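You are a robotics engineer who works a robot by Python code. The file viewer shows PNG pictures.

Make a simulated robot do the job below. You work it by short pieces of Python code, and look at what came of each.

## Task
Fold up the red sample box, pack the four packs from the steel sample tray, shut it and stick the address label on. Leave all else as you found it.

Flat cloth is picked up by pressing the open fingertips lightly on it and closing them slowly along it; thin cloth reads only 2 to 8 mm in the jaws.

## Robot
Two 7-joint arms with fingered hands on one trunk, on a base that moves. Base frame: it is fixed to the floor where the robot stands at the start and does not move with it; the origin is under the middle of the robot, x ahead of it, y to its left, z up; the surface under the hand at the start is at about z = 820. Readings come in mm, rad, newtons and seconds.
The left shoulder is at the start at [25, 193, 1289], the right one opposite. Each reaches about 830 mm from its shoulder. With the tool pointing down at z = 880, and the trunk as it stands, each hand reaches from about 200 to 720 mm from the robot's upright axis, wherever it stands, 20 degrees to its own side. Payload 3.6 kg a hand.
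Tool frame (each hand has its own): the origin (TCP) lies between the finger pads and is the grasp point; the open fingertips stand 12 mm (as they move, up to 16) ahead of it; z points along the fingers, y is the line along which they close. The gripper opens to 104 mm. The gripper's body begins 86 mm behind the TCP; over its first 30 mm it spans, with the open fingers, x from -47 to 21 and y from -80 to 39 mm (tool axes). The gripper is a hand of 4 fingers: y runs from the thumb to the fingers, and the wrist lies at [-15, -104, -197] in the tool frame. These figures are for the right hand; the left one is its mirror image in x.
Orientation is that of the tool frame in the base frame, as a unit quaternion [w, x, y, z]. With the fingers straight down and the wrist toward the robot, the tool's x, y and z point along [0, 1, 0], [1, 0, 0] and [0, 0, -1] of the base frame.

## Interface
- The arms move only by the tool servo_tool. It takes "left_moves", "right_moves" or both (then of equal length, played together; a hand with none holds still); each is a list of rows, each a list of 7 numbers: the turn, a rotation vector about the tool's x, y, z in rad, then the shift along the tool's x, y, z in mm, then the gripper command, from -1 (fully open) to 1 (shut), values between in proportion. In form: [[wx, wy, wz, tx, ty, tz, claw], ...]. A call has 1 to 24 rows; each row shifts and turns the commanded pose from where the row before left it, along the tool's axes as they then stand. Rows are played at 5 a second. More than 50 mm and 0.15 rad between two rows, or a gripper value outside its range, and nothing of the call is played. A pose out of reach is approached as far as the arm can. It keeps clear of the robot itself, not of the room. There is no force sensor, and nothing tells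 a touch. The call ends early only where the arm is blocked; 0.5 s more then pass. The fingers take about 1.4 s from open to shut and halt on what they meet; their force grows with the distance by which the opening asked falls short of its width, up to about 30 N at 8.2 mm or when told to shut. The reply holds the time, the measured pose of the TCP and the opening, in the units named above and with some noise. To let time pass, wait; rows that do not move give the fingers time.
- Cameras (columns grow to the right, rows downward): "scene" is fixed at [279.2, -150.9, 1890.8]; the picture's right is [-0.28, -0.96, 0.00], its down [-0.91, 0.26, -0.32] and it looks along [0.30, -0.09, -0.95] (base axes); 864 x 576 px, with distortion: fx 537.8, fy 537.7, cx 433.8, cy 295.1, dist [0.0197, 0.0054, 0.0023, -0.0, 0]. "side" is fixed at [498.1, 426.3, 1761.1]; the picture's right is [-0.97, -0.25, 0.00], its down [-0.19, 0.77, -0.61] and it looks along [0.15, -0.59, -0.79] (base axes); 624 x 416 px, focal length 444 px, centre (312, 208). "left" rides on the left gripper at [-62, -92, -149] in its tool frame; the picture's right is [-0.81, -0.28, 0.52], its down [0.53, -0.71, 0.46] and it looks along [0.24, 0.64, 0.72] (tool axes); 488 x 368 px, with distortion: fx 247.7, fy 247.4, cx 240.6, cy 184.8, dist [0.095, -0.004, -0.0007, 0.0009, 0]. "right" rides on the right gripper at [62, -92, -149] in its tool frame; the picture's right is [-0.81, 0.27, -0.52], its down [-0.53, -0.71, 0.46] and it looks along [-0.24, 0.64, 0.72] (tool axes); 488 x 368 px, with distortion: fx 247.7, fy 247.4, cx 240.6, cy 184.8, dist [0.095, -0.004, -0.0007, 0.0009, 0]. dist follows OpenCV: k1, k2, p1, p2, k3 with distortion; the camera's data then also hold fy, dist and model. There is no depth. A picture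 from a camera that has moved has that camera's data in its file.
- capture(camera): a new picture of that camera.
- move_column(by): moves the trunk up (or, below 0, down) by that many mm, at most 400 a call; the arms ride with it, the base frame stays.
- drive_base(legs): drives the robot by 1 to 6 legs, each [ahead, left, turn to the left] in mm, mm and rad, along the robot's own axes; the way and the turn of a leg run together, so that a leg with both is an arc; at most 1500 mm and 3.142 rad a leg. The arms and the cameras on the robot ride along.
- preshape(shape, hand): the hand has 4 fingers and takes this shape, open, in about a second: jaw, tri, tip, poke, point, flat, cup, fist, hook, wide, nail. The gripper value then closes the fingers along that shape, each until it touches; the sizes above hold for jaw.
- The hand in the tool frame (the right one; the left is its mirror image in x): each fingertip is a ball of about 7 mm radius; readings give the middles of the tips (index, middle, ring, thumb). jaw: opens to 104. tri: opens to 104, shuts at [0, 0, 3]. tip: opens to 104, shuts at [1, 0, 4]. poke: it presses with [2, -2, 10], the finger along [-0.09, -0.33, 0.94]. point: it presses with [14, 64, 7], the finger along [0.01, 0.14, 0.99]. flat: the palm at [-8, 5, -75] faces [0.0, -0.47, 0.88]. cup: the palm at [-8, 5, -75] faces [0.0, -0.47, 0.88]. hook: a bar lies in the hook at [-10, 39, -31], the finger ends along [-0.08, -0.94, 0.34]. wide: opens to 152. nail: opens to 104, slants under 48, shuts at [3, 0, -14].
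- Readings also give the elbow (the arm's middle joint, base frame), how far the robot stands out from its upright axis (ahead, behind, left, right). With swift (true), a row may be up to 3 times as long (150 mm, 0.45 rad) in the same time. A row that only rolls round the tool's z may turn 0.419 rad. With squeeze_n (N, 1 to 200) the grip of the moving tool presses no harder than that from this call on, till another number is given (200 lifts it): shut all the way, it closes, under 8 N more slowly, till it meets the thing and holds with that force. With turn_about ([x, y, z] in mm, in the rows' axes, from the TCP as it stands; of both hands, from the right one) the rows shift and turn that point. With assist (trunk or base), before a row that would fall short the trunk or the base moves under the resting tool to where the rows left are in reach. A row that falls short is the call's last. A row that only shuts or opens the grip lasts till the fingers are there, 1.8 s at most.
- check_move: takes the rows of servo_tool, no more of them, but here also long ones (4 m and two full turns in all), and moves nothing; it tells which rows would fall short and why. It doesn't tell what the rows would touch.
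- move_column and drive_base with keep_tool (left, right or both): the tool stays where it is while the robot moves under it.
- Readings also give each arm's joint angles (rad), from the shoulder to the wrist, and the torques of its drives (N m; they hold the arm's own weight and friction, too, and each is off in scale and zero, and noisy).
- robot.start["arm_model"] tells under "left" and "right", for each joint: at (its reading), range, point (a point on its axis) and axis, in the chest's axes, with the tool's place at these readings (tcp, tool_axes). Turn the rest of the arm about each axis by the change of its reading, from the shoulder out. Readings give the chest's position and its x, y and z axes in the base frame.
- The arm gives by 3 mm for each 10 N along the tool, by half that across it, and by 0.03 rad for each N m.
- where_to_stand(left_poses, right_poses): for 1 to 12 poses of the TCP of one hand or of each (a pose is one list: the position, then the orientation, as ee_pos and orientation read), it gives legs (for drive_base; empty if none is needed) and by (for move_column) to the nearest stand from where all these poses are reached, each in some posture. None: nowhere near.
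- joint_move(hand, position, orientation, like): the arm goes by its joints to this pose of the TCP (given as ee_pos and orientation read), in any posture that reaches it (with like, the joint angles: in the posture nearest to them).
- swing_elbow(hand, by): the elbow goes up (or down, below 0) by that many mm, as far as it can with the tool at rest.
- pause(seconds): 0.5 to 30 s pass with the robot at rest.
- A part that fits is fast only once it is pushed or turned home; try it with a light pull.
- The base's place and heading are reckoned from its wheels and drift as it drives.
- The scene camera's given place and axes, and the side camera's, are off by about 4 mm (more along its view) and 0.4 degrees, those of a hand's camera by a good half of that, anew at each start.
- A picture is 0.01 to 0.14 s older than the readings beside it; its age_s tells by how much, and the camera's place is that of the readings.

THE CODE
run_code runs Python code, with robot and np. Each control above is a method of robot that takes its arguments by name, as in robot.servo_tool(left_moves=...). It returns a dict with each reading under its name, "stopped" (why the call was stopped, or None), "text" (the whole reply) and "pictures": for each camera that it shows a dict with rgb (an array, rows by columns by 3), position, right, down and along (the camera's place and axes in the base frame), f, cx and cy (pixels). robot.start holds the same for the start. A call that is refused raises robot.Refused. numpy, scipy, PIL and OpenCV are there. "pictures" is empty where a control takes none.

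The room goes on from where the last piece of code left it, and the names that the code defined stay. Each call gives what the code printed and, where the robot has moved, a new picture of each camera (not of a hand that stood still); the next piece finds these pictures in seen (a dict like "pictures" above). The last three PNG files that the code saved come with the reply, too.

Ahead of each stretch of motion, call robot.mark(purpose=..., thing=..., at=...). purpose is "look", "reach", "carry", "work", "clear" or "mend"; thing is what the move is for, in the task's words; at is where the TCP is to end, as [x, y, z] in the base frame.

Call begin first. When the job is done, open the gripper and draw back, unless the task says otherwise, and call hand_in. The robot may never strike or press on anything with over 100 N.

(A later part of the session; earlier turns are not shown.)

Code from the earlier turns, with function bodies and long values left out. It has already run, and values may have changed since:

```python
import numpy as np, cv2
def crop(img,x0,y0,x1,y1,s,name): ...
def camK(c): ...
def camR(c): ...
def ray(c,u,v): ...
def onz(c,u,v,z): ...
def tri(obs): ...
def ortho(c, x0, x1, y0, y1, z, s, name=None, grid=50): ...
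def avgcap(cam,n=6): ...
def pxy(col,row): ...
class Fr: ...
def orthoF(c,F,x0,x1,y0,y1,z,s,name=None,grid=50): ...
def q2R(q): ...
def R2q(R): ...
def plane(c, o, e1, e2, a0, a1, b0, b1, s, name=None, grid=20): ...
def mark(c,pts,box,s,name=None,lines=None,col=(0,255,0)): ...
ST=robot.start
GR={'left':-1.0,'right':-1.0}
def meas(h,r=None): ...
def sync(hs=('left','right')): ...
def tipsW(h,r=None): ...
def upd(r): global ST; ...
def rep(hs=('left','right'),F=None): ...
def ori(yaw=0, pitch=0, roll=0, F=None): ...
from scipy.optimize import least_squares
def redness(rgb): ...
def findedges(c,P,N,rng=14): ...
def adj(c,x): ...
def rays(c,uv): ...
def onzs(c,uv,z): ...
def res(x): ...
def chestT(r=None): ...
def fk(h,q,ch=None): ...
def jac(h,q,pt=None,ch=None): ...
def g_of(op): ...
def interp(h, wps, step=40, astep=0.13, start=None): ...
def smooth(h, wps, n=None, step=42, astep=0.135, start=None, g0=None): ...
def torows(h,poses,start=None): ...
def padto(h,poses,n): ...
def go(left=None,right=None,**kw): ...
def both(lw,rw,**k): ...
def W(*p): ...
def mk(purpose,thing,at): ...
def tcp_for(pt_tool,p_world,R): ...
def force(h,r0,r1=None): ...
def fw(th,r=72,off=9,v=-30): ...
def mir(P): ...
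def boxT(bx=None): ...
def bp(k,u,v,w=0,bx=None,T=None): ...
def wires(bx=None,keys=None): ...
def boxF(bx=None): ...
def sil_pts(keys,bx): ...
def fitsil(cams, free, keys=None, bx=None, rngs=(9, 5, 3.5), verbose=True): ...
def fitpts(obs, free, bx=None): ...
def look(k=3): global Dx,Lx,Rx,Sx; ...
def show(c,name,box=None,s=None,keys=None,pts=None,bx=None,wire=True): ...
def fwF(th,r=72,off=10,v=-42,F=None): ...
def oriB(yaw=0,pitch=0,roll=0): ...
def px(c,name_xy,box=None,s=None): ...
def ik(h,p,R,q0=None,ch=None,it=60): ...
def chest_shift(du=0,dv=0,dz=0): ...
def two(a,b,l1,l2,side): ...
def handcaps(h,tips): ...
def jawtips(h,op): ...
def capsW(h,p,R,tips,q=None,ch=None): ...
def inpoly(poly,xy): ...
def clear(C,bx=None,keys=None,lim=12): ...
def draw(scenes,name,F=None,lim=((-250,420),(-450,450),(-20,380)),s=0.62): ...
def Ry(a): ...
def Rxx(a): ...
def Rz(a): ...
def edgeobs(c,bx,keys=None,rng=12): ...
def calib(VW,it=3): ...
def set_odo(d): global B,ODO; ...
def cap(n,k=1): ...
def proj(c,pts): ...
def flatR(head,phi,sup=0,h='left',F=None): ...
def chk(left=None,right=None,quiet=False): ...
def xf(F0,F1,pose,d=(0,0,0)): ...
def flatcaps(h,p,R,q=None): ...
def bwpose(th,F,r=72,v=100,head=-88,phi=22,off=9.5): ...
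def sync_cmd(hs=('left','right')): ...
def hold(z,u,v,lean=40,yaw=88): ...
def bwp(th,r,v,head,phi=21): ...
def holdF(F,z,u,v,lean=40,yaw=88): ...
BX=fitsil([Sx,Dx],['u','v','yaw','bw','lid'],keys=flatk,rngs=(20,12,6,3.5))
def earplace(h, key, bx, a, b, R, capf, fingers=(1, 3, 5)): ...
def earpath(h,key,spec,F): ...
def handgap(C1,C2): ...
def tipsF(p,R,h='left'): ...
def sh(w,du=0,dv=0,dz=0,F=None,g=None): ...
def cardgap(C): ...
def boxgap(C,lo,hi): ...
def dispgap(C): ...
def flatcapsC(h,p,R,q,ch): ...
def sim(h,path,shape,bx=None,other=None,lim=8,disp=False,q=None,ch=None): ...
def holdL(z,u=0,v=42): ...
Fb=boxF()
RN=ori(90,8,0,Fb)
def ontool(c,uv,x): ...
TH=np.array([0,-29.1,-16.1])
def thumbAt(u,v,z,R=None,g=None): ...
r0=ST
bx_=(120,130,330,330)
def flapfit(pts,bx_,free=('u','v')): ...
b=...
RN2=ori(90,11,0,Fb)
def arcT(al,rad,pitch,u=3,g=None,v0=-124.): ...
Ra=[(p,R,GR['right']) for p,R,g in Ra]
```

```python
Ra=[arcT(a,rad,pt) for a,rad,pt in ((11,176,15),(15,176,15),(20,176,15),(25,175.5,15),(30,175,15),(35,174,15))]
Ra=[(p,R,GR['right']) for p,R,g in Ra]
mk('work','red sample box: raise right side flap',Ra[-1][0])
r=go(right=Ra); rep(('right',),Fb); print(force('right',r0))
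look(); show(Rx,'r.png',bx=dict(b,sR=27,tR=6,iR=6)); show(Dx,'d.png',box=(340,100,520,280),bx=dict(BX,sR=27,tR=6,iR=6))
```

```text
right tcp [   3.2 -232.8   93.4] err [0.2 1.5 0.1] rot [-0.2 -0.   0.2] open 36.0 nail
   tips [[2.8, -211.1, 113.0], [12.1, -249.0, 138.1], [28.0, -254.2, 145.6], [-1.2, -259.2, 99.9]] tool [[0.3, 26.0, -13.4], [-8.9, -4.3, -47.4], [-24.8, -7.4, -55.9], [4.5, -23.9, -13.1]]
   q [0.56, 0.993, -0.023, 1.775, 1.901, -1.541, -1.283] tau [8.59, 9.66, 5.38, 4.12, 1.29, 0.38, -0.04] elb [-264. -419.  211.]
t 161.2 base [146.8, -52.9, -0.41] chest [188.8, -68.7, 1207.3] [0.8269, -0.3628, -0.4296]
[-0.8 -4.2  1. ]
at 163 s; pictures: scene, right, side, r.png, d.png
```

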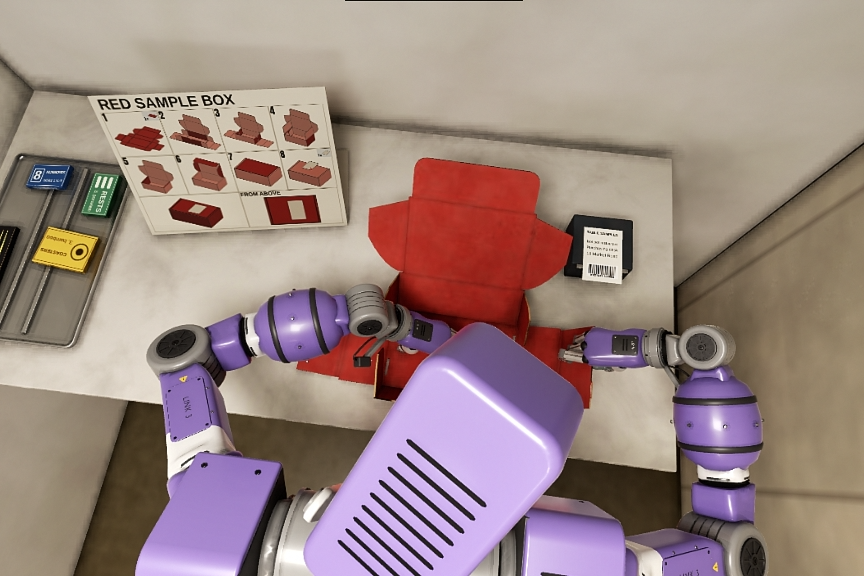

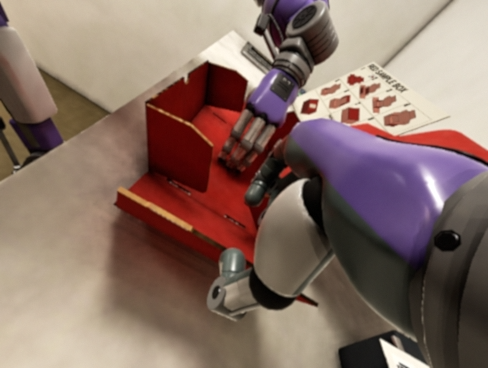

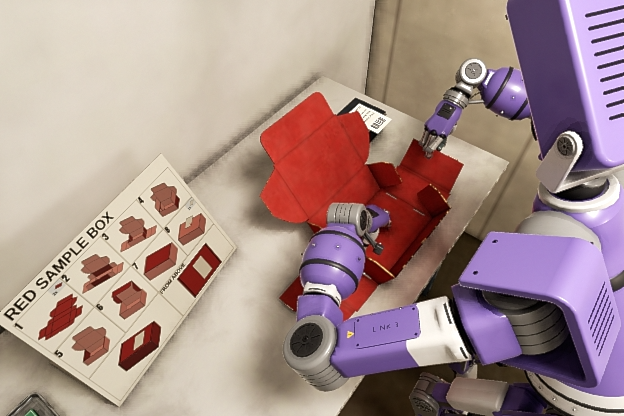

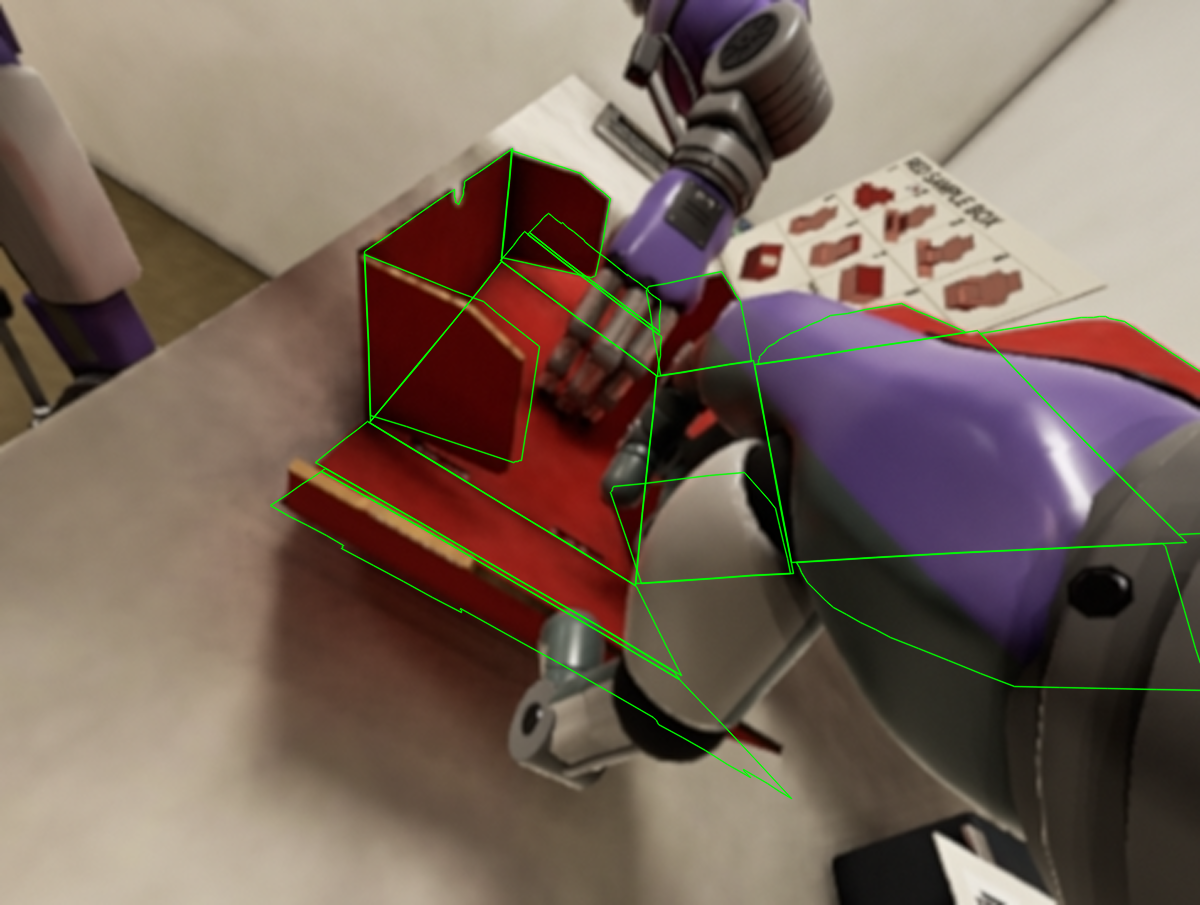

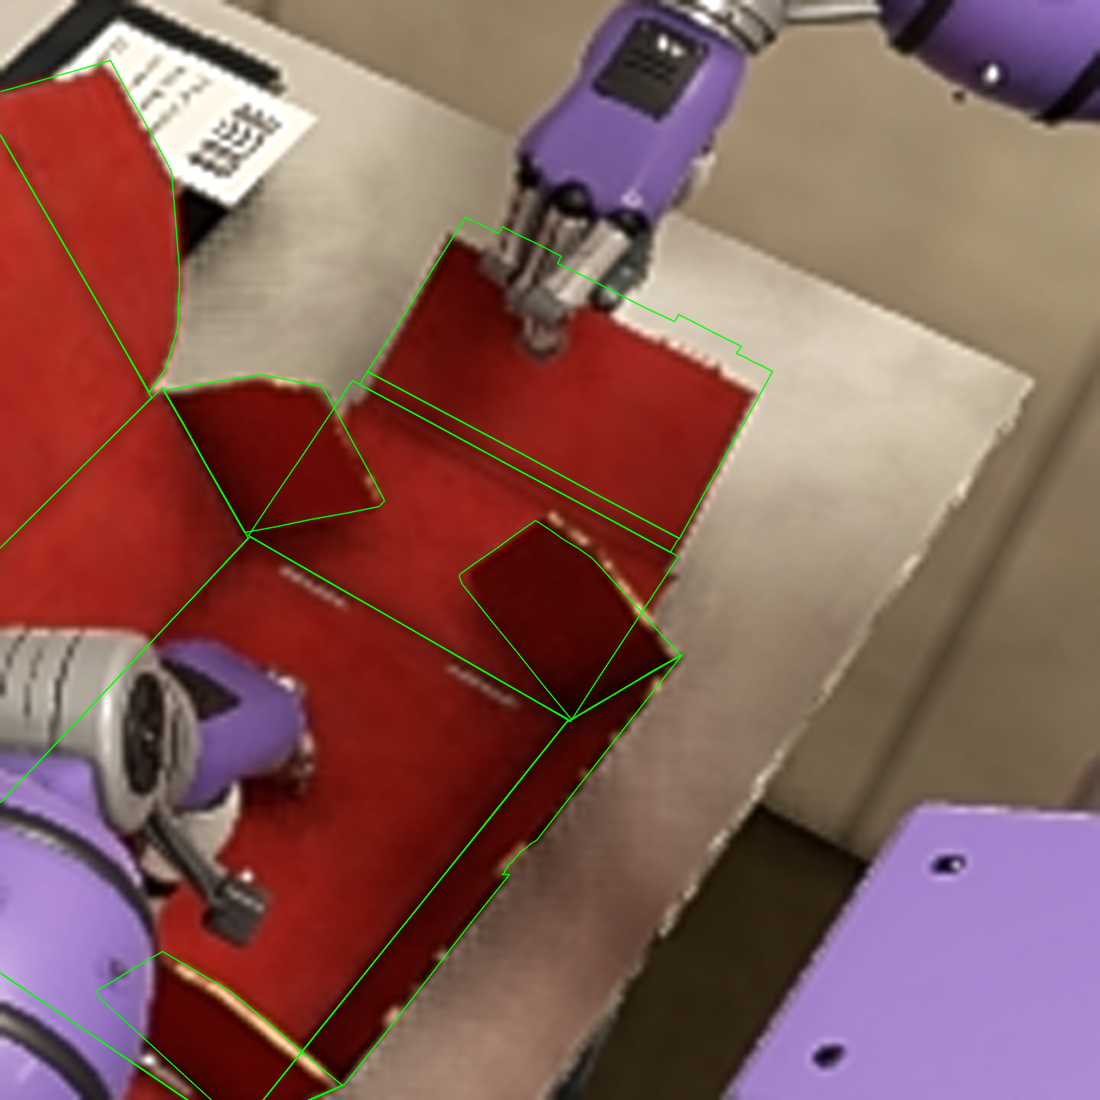

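```python
db=(340,100,520,280)
def rollfit(obs,side='R',free=(),bx=None):
    bx=dict(bx or BX); ks=['s'+side,'rho']+list(free); x0=np.array([bx['s'+side],bx['t'+side]+bx['i'+side]]+[bx[k] for k in free],float)
    def mkb(x):
        b=dict(bx); b.update(zip(free,x[2:])); b['s'+side]=x[0]; b['t'+side]=b['i'+side]=x[1]/2; return b
    def rs(x):
        T=boxT(mkb(x)); return np.concatenate([proj(c,bp(k,*p,T=T))[0]-q for c,k,p,q in obs]+[(x-x0)*0.003])
    so=least_squares(rs,x0); print(dict(zip(ks,so.x.round(1))),so.fun[:-len(ks)].round(1)); return mkb(so.x)
b=rollfit([(Dx,'iR',(76,-301.5),px(Dx,(450,232),db)),(Dx,'iR',(-76,-301.5),px(Dx,(757,395),db)),(Dx,'sR',(-83,-213.5),px(Dx,(680,577),db))],bx=dict(BX,sR=15,tR=20,iR=20))
b2=rollfit([(Rx,'iR',(76,-301.5),px(Rx,(781,749))),(Rx,'iR',(-76,-301.5),px(Rx,(292,464))),(Rx,'sR',(-83,-213.5),px(Rx,(281,505))),(Rx,'base',(-82,-127.5),px(Rx,(368,425)))],free=('u','v'),bx=b)
show(Rx,'r.png',box=(90,130,330,330),bx=b2); show(Dx,'d.png',box=db,bx=b)
print(Fb.l(bp('iR',0,-301.5,bx=b2)),Fb.l(tipsW('right')[3]))
```

```text
{'sR': np.float64(12.8), 'rho': np.float64(45.3)} [-0.1  0.6 -0.  -0.6 -0.8 -0.2]
{'sR': np.float64(14.4), 'rho': np.float64(43.9), 'u': np.float64(49.9), 'v': np.float64(-45.2)} [ 0.2 -0.1  0.9  0.8 -0.5 -0.4 -1.5 -1.2]
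[   0.931 -255.566   95.979] [  -1.248 -259.248   99.944]
at 163 s; pictures: r.png, d.png
```

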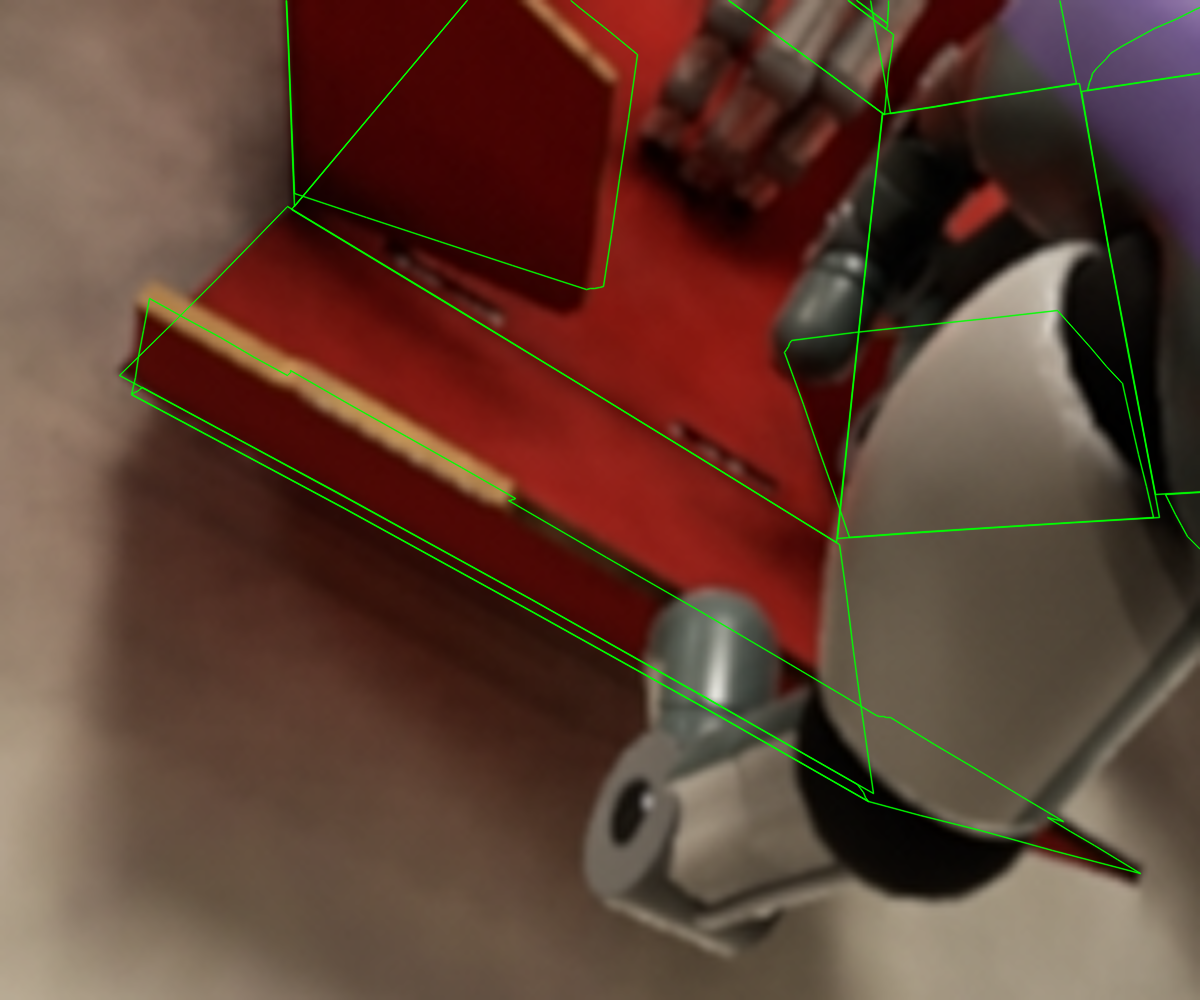

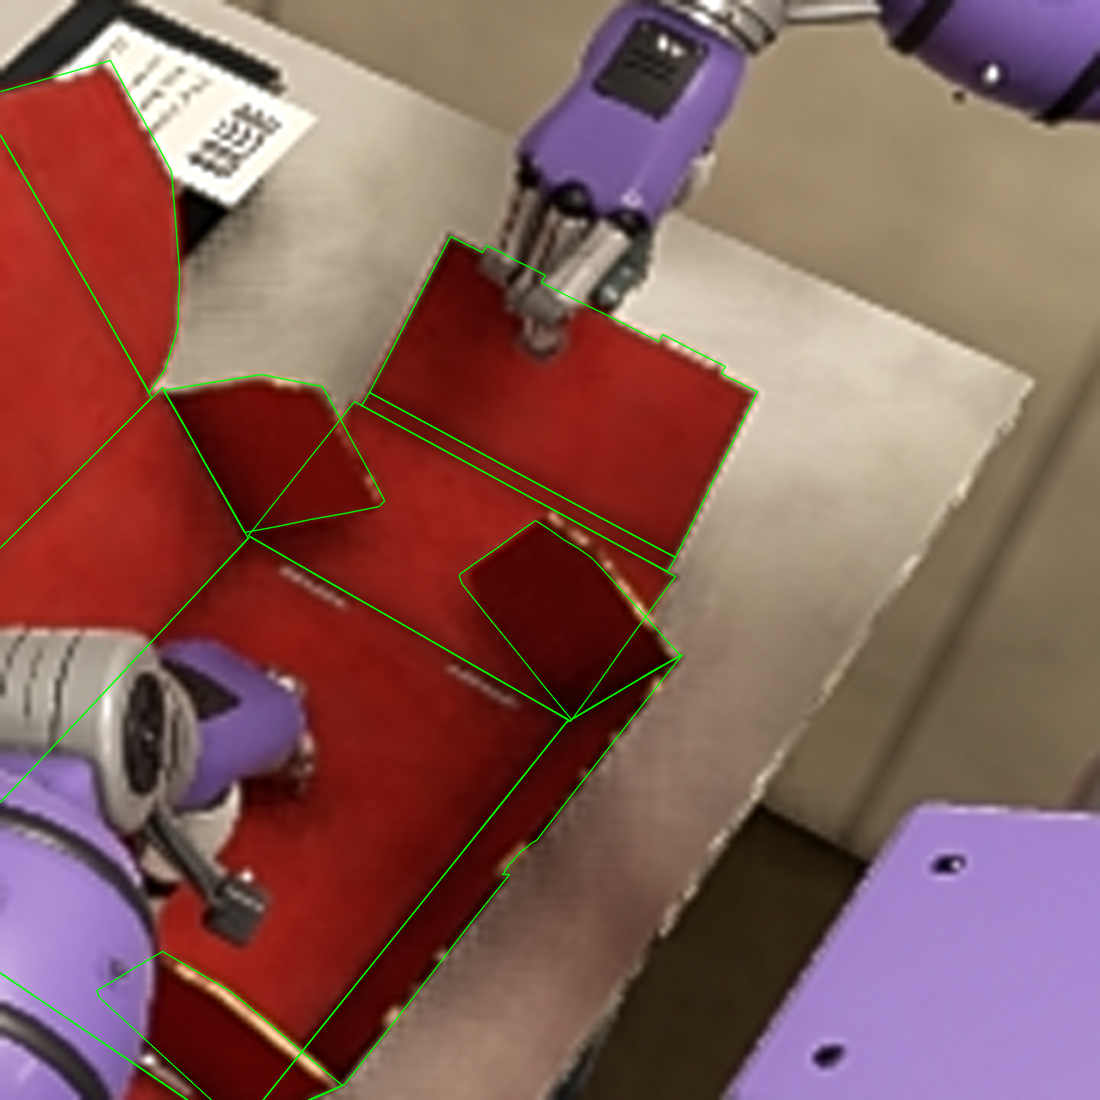

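```python
Ra=[arcT(a,rad,pt) for a,rad,pt in ((39,174,15),(46,174,14),(54,173.5,12),(62,173,10),(70,172,8),(76,171,7),(79,170,6))]
Ra=[(p,R,GR['right']) for p,R,g in Ra]
r=go(right=Ra); rep(('right',),Fb); print(force('right',r0))
look(); b=dict(BX,sR=55,tR=24,iR=24); show(Rx,'r.png',bx=dict(b,u=49.9,v=-45.2)); show(Dx,'d.png',box=db,bx=b)
```

```text
right tcp [   3.3 -126.2  155.1] err [ 0.3 -0.3 -0.3] rot [-0.4 -0.1  0.2] open 36.8 nail
   tips [[2.9, -101.6, 171.0], [12.2, -135.1, 201.9], [28.1, -138.9, 210.0], [0.9, -154.7, 167.3]] tool [[0.3, 26.0, -13.4], [-8.9, -4.3, -47.4], [-24.8, -7.4, -55.9], [2.5, -27.2, -14.9]]
   q [0.925, 0.906, -0.307, 2.094, 1.698, -1.534, -0.74] tau [10.27, 6.91, 5.36, 3.41, 0.73, 0.68, -0.09] elb [-197. -398.  217.]
t 167.2 base [146.8, -53.0, -0.41] chest [188.9, -68.7, 1207.3] [0.8269, -0.3629, -0.4296]
[-2.5 -4.4  1.8]
at 169 s; pictures: scene, right, side, r.png, d.png
```

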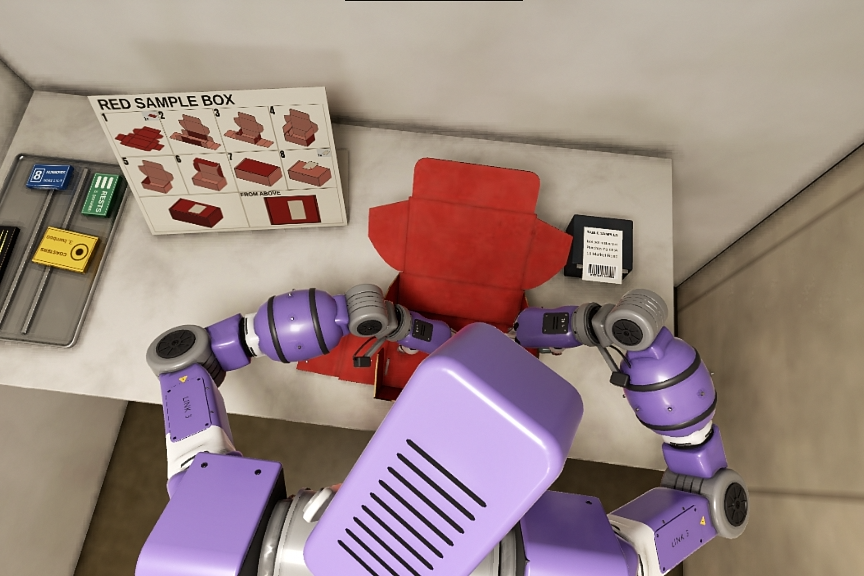

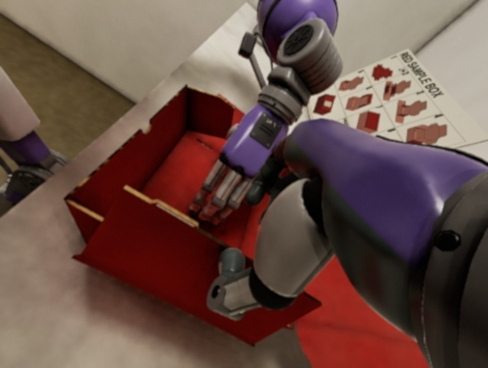

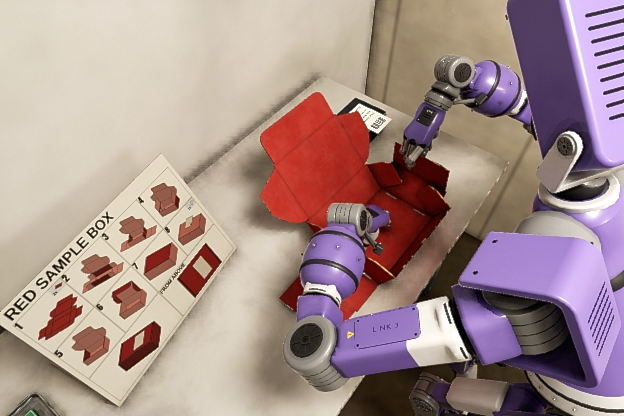

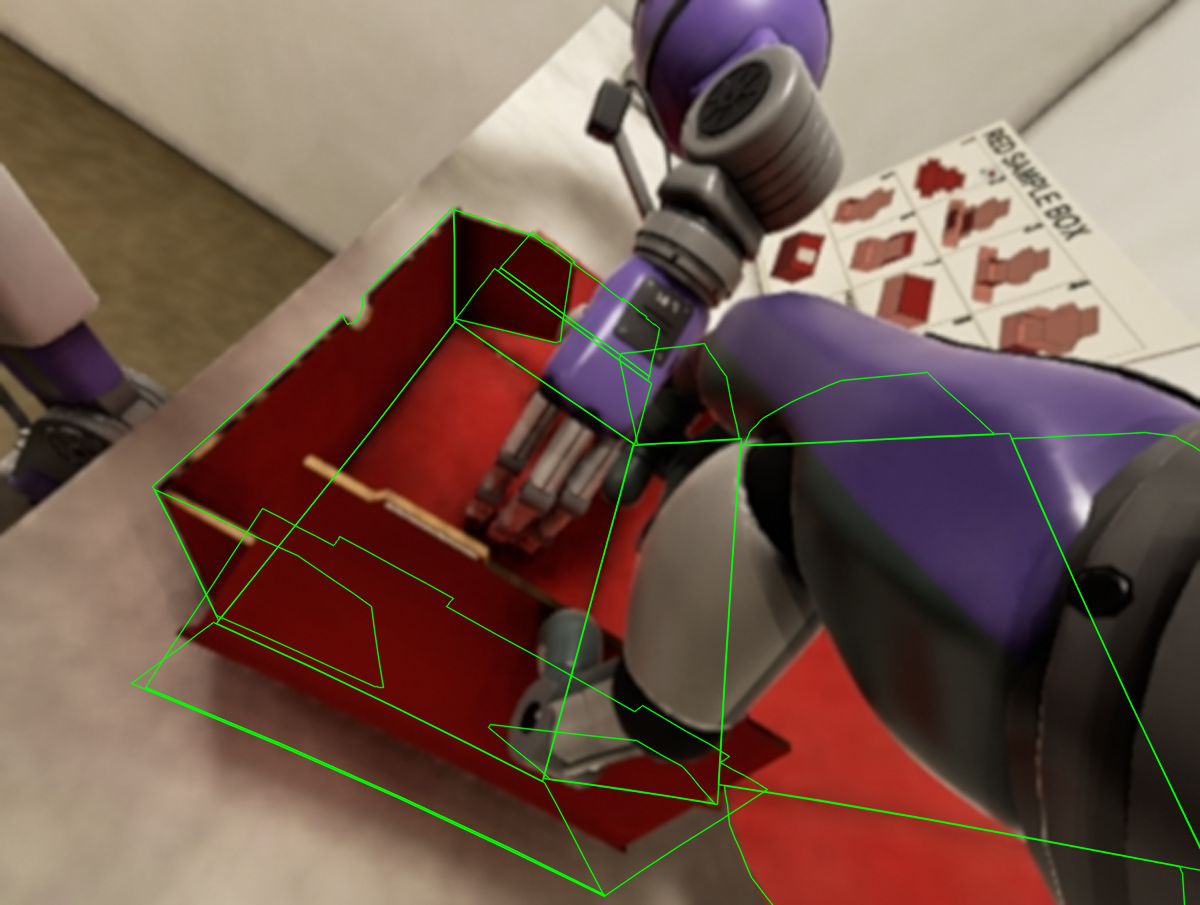

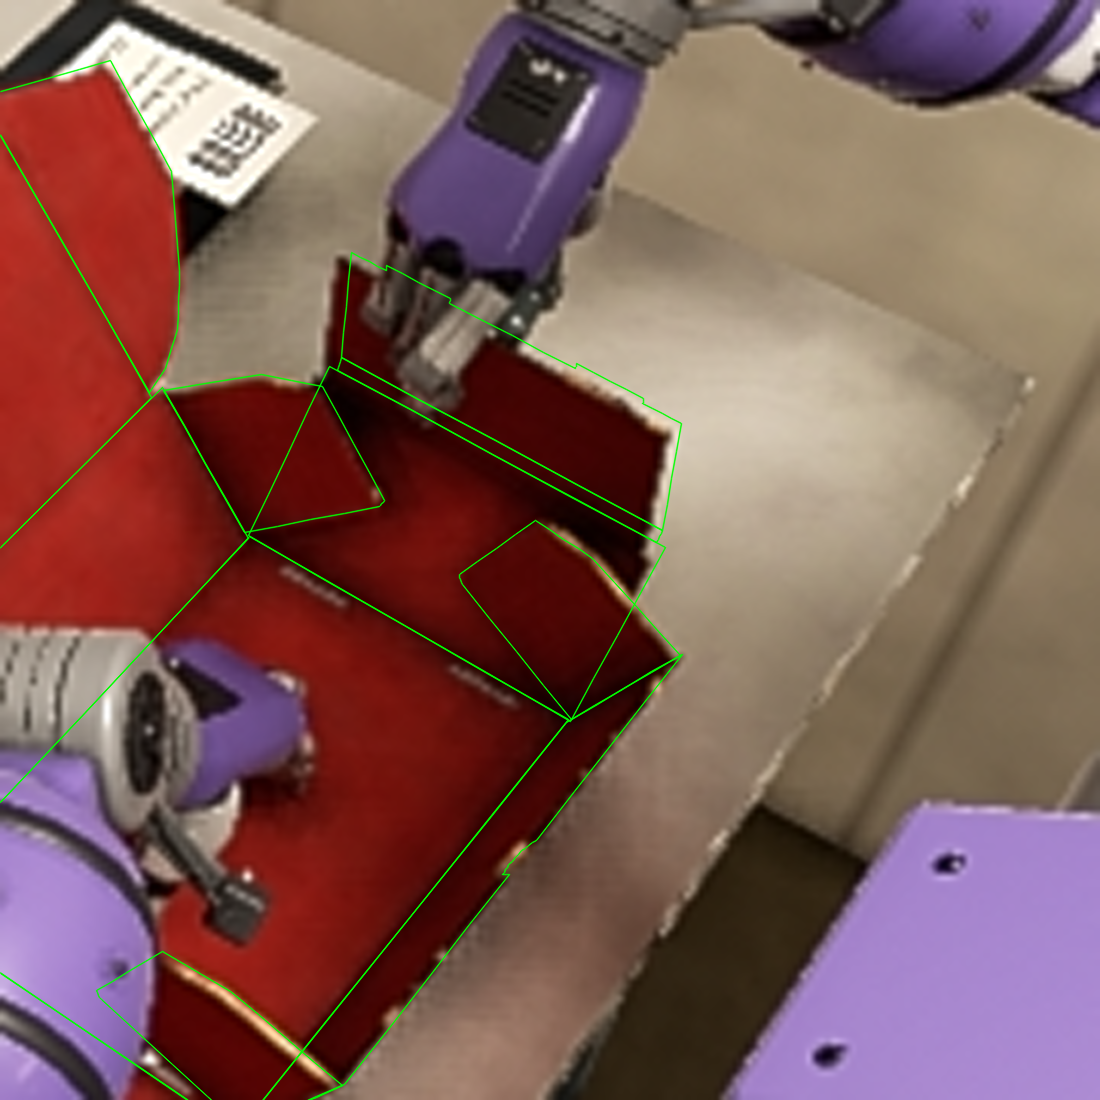

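```python
b2=rollfit([(Rx,'iR',(76,-301.5),px(Rx,(790,746))),(Rx,'iR',(-76,-301.5),px(Rx,(308,461))),(Rx,'sR',(-83,-213.5),px(Rx,(179,634))),(Rx,'sR',(83,-213.5),px(Rx,(623,851))),(Rx,'base',(-82,-127.5),px(Rx,(219,624)))],free=('u','v'),bx=b)
T=boxT(b2)['iR']; print('thumb in panel',((tipsW('right')[3]-T[1])@T[0]).round(1))
def onpanel(bx,k,u,v,w): return bp(k,u,v,w,bx=bx)
Ra=[];bs=[]
for s,rho,vv,pt in ((66,42,-296,5),(73,43,-294,3),(80,45,-292,1),(86,50,-290,-1),(88,58,-288,-3),(88,64,-287,-4)):
    bb=dict(b2,sR=s,tR=rho/2,iR=rho/2); R=ori(90,pt,0,Fb); Ra.append((tcp_for([1.5,-28,-15],onpanel(bb,'iR',0,vv,-10),R),R,GR['right'])); bs.append(bb)
NT=np.array([[0.3,26,-13.4],[-8.9,-4.3,-47.4],[-24.8,-7.4,-55.9],[1.5,-28,-15]])
CLh=[capsW('left',*meas('left')[:2],ST['left_fingertips'])]
_=sim('right',Ra,lambda g:NT,bx=bs,other=CLh)
print(chk(right=Ra))
```

```text
{'sR': np.float64(64.7), 'rho': np.float64(36.4), 'u': np.float64(51.5), 'v': np.float64(-44.6)} [ 0.8 -0.4 -0.6 -0.2 -0.9  0.4  1.5 -0.2  0.7 -0.3]
thumb in panel [  -1.7 -301.3   -9.3]
0 [[13.0, -124.0, 196.0], [3.0, -145.0, 162.0]] ik 0 q4 2.1 {'iR/t2': 1} (98, 'i1', 'p') 
1 [[13.0, -103.0, 195.0], [3.0, -125.0, 161.0]] ik 0 q4 2.12 {'iR/t2': 0} (82, 'i1', 'p') 
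2 [[13.0, -81.0, 190.0], [3.0, -104.0, 157.0]] ik 0 q4 2.13 {'iR/t2': 1} (64, 'i2', 'p') 
3 [[13.0, -60.0, 181.0], [3.0, -84.0, 149.0]] ik 0 q4 2.14 {'iR/t2': 0} (43, 'i2', 'p') 
4 [[13.0, -48.0, 171.0], [3.0, -73.0, 140.0]] ik 0 q4 2.13 {'iR/t2': 0} (27, 'i2', 'p') 
5 [[13.0, -43.0, 164.0], [3.0, -69.0, 134.0]] ik 0 q4 2.12 {'iR/t2': 0} (19, 'i2', 'p') 
every row is in reach
True
at 171 s; pictures: scene, side
```

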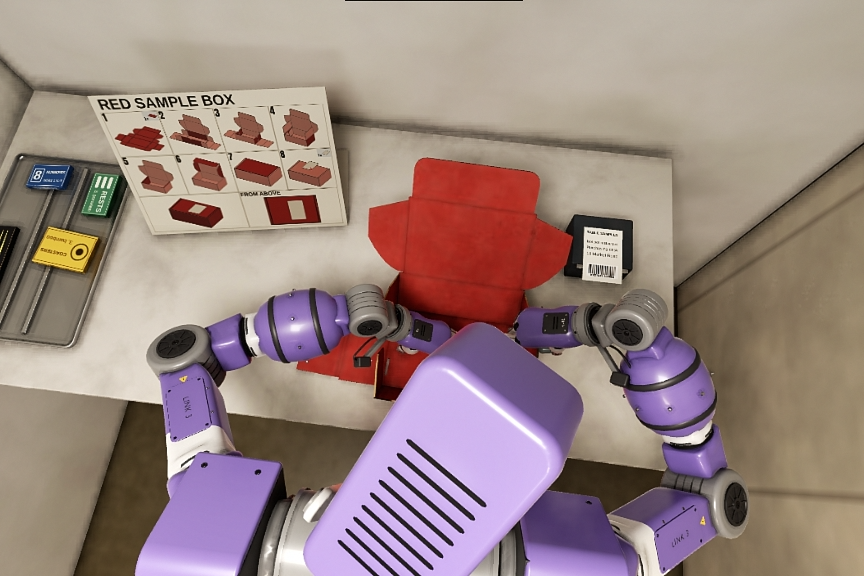

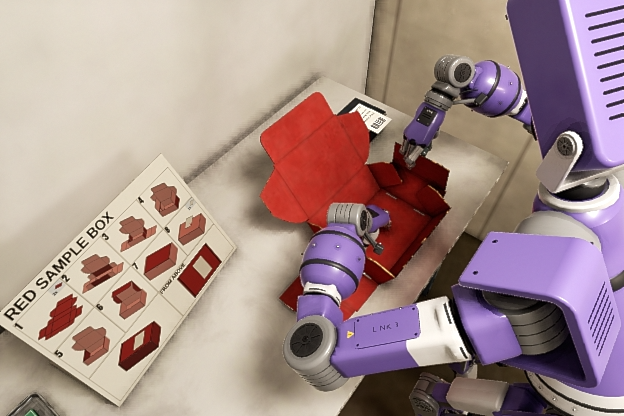

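```python
Ra=[];bs=[]
for s,rho,vv,pt in ((66,41,-296,6),(73,42,-293,6),(80,44,-290,6),(86,50,-288,6),(88,58,-287,6),(88,62,-286,6)):
    bb=dict(b2,sR=s,tR=rho/2,iR=rho/2); R=ori(90,pt,0,Fb); Ra.append((tcp_for([1.5,-28,-15],onpanel(bb,'iR',0,vv,-10),R),R,GR['right'])); bs.append(bb)
_=sim('right',Ra[-2:],lambda g:NT,bx=bs[-2:],other=CLh)
mk('work','red sample box: raise right side flap',Ra[-1][0])
r=go(right=Ra); rep(('right',),Fb); print(force('right',r0))
look(); show(Rx,'r.png',bx=bs[-1]); show(Dx,'d.png',box=db,bx=dict(BX,sR=88,tR=31,iR=31)); show(Lx,'l.png',bx=dict(BX,sR=88,tR=31,iR=31))
```

```text
0 [[13.0, -54.0, 174.0], [3.0, -74.0, 139.0]] ik 0 q4 2.12 {'iR/t2': 0} (34, 'i2', 'p') 
1 [[13.0, -51.0, 170.0], [3.0, -71.0, 135.0]] ik 0 q4 2.12 {'iR/t2': 1} (29, 'i2', 'p') 
right tcp [  3.5 -41.3 122.9] err [-0.5  0.7 -0.1] rot [-0.4 -0.1  0.2] open 37.4 nail
   tips [[3.1, -16.7, 138.8], [12.4, -50.2, 169.7], [28.3, -54.1, 177.8], [1.9, -69.6, 135.0]] tool [[0.3, 26.0, -13.4], [-8.9, -4.3, -47.4], [-24.8, -7.4, -55.9], [1.7, -27.0, -14.8]]
   q [0.99, 0.709, -0.517, 2.114, 1.466, -1.475, -0.602] tau [10.36, 4.53, 4.29, 3.57, 0.65, 0.51, -0.01] elb [-164. -348.  182.]
t 173.3 base [146.8, -53.0, -0.41] chest [188.8, -68.7, 1207.4] [0.827, -0.3628, -0.4295]
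[-1.8 -6.3  3.8]
at 175 s; pictures: scene, right, side, r.png, d.png, l.png
```

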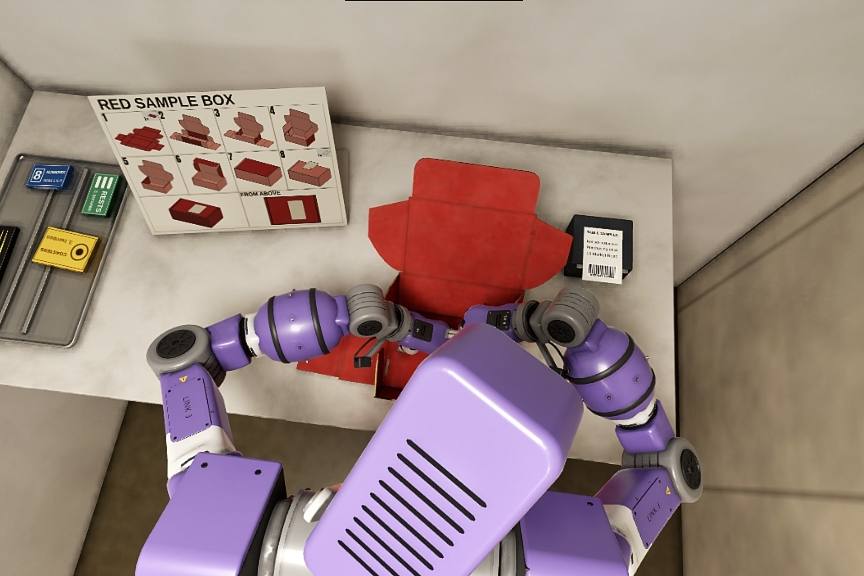

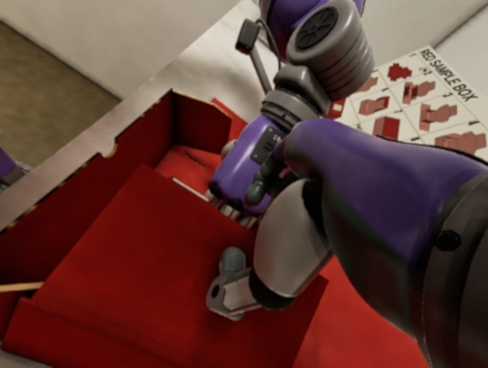

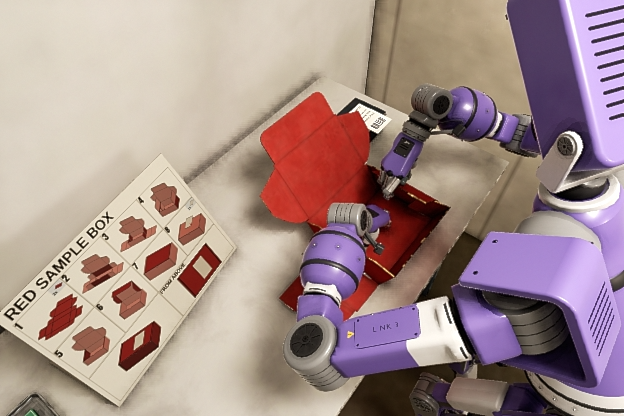

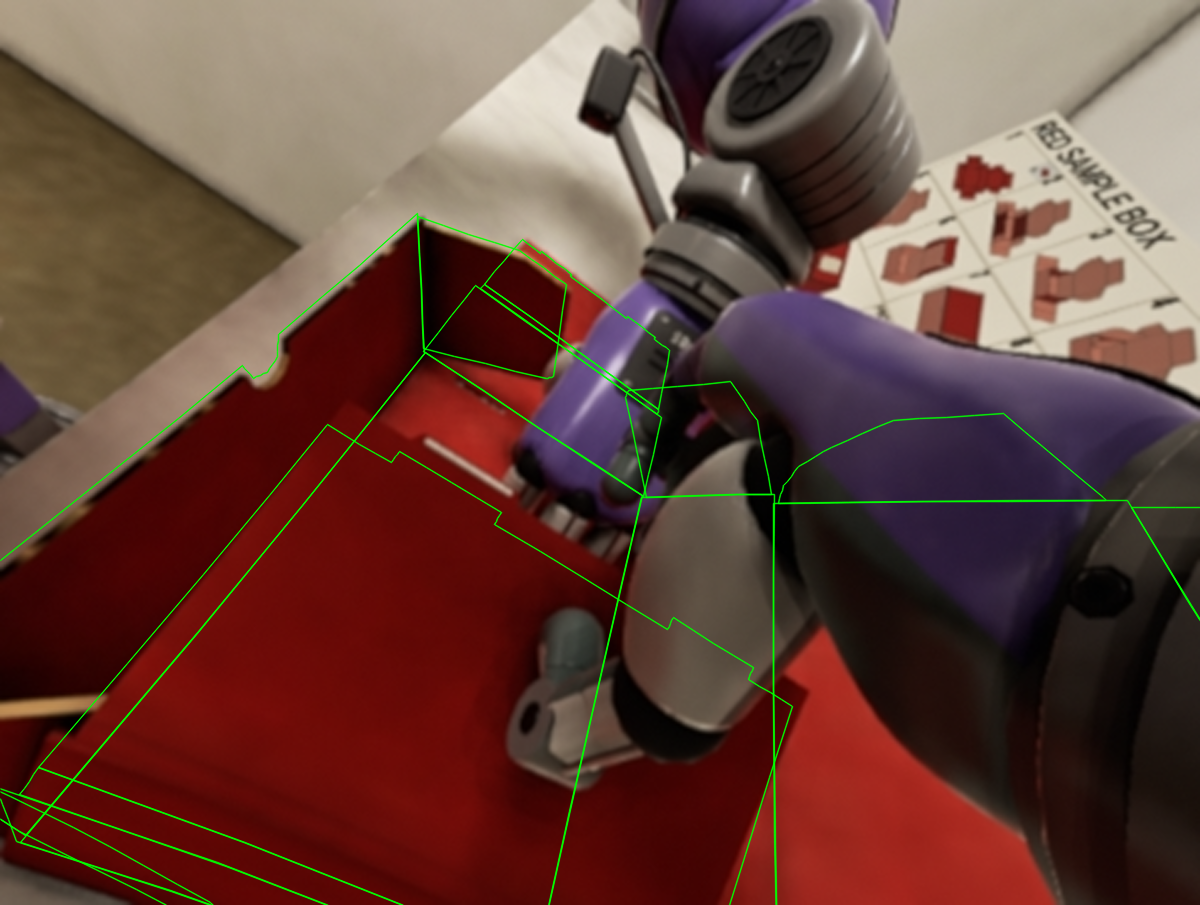

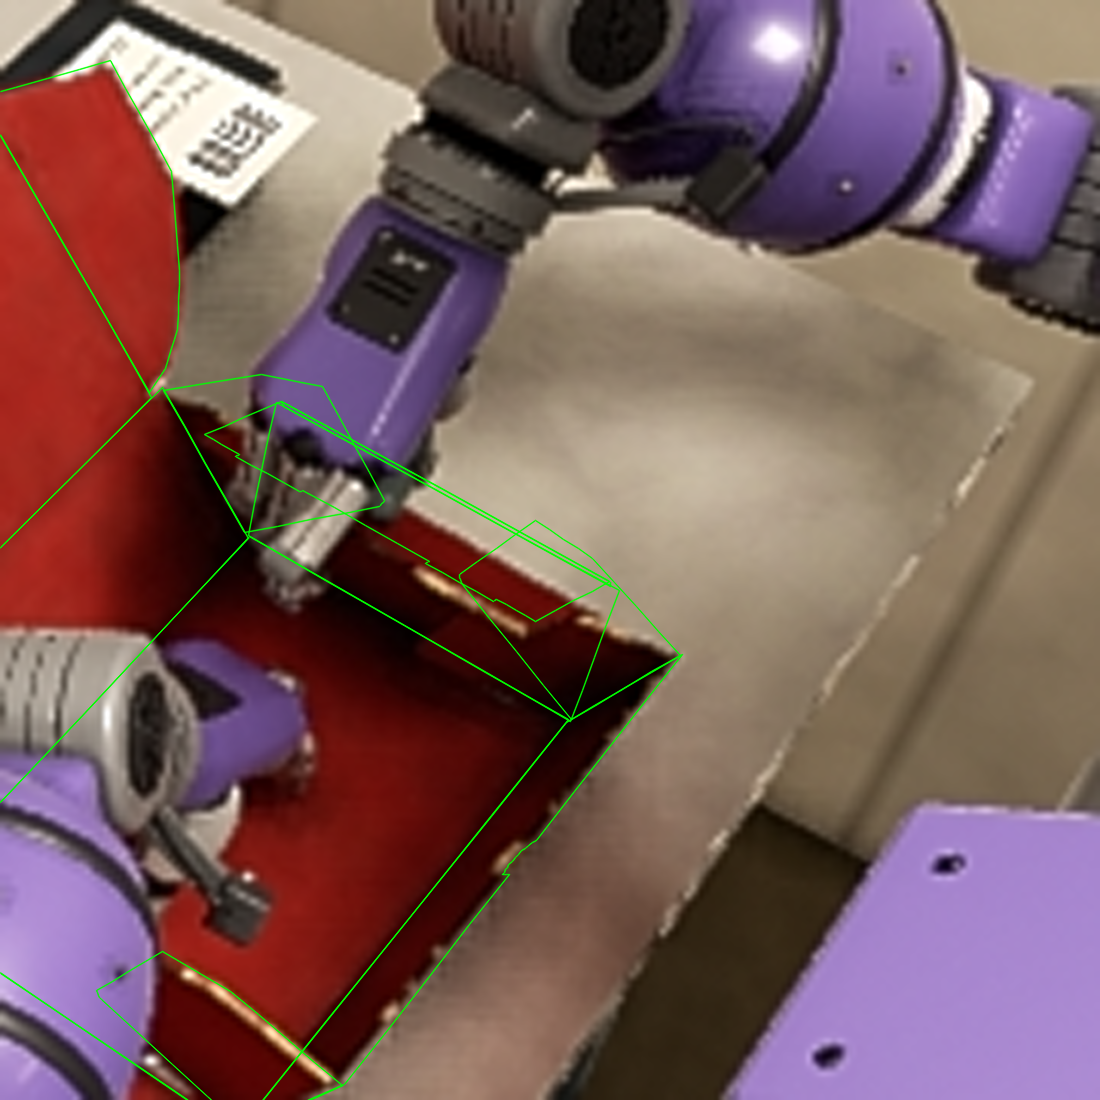

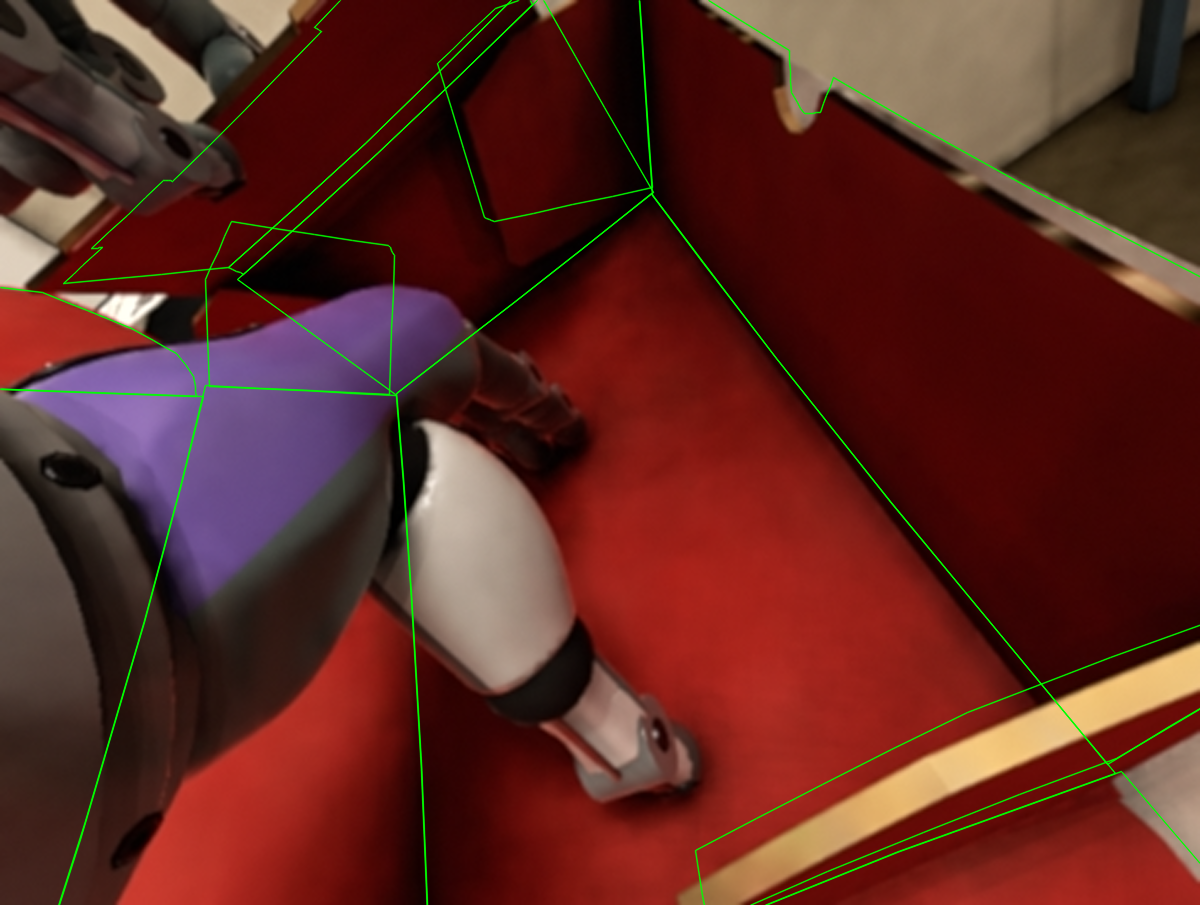

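```python
b3=rollfit([(Rx,'iR',(76,-301.5),px(Rx,(807,690))),(Rx,'iR',(-76,-301.5),px(Rx,(345,403))),(Rx,'iR',(-79,-220.5),px(Rx,(52,735))),(Rx,'base',(-82,127.5),px(Rx,(424,352)))],bx=dict(bs[-1]))
wp=[]
for s,rho,vv,w in ((88,42,-290,-10),(72,32,-292,-10),(55,25,-294,-11),(40,20,-298,-16)):
    bb=dict(b2,sR=s,tR=rho/2,iR=rho/2); R=ori(90,6+(88-s)*0.15,0,Fb); wp.append((tcp_for([1.5,-28,-15],onpanel(bb,'iR',0,vv,w),R),R,None))
Ra=smooth('right',wp,step=34)
_=sim('right',Ra,lambda g:NT,bx=dict(b2,sR=42,tR=10,iR=10),lim=-100)
mk('clear','red sample box: right side flap',Ra[-1][0])
r=go(right=Ra); rep(('right',),Fb)
look(); bb=dict(BX,sR=45,tR=10,iR=10); show(Rx,'r.png',bx=dict(bb,u=51.5,v=-44.6)); show(Dx,'d.png',box=db,bx=bb)
```

```text
{'sR': np.float64(91.5), 'rho': np.float64(54.3)} [-0.8  1.9 -3.2  1.6  4.9  1.3  0.3 -0.1]
0 [[13.0, -63.0, 186.0], [3.0, -83.0, 151.0]] ik 0 q4 2.13 {}  
1 [[13.0, -92.0, 195.0], [3.0, -112.0, 160.0]] ik 0 q4 2.12 {}  
2 [[13.0, -126.0, 198.0], [3.0, -145.0, 162.0]] ik 0 q4 2.09 {}  
3 [[13.0, -159.0, 192.0], [3.0, -176.0, 156.0]] ik 0 q4 2.04 {}  
4 [[13.0, -190.0, 182.0], [3.0, -207.0, 146.0]] ik 0 q4 1.97 {}  
5 [[13.0, -218.0, 167.0], [3.0, -235.0, 130.0]] ik 0 q4 1.9 {}  
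6 [[13.0, -231.0, 158.0], [3.0, -247.0, 121.0]] ik 0 q4 1.86 {}  
right tcp [   5.5 -216.4  111.9] err [ 1.4 -0.5 -1.1] rot [-0.1 -0.1 -0. ] open 37.4 nail
   tips [[5.2, -194.1, 130.8], [14.4, -231.3, 157.1], [30.2, -236.2, 164.7], [3.8, -246.0, 120.2]] tool [[0.3, 26.0, -13.4], [-8.9, -4.3, -47.4], [-24.8, -7.4, -55.9], [1.7, -27.0, -14.8]]
   q [0.618, 1.023, -0.072, 1.852, 1.897, -1.508, -1.182] tau [9.62, 11.05, 5.54, 3.55, 0.78, 0.3, 0.06] elb [-257. -425.  223.]
t 177.7 base [146.8, -53.0, -0.41] chest [188.9, -68.7, 1207.3] [0.8269, -0.3629, -0.4295]
at 180 s; pictures: scene, right, side, r.png, d.png
```

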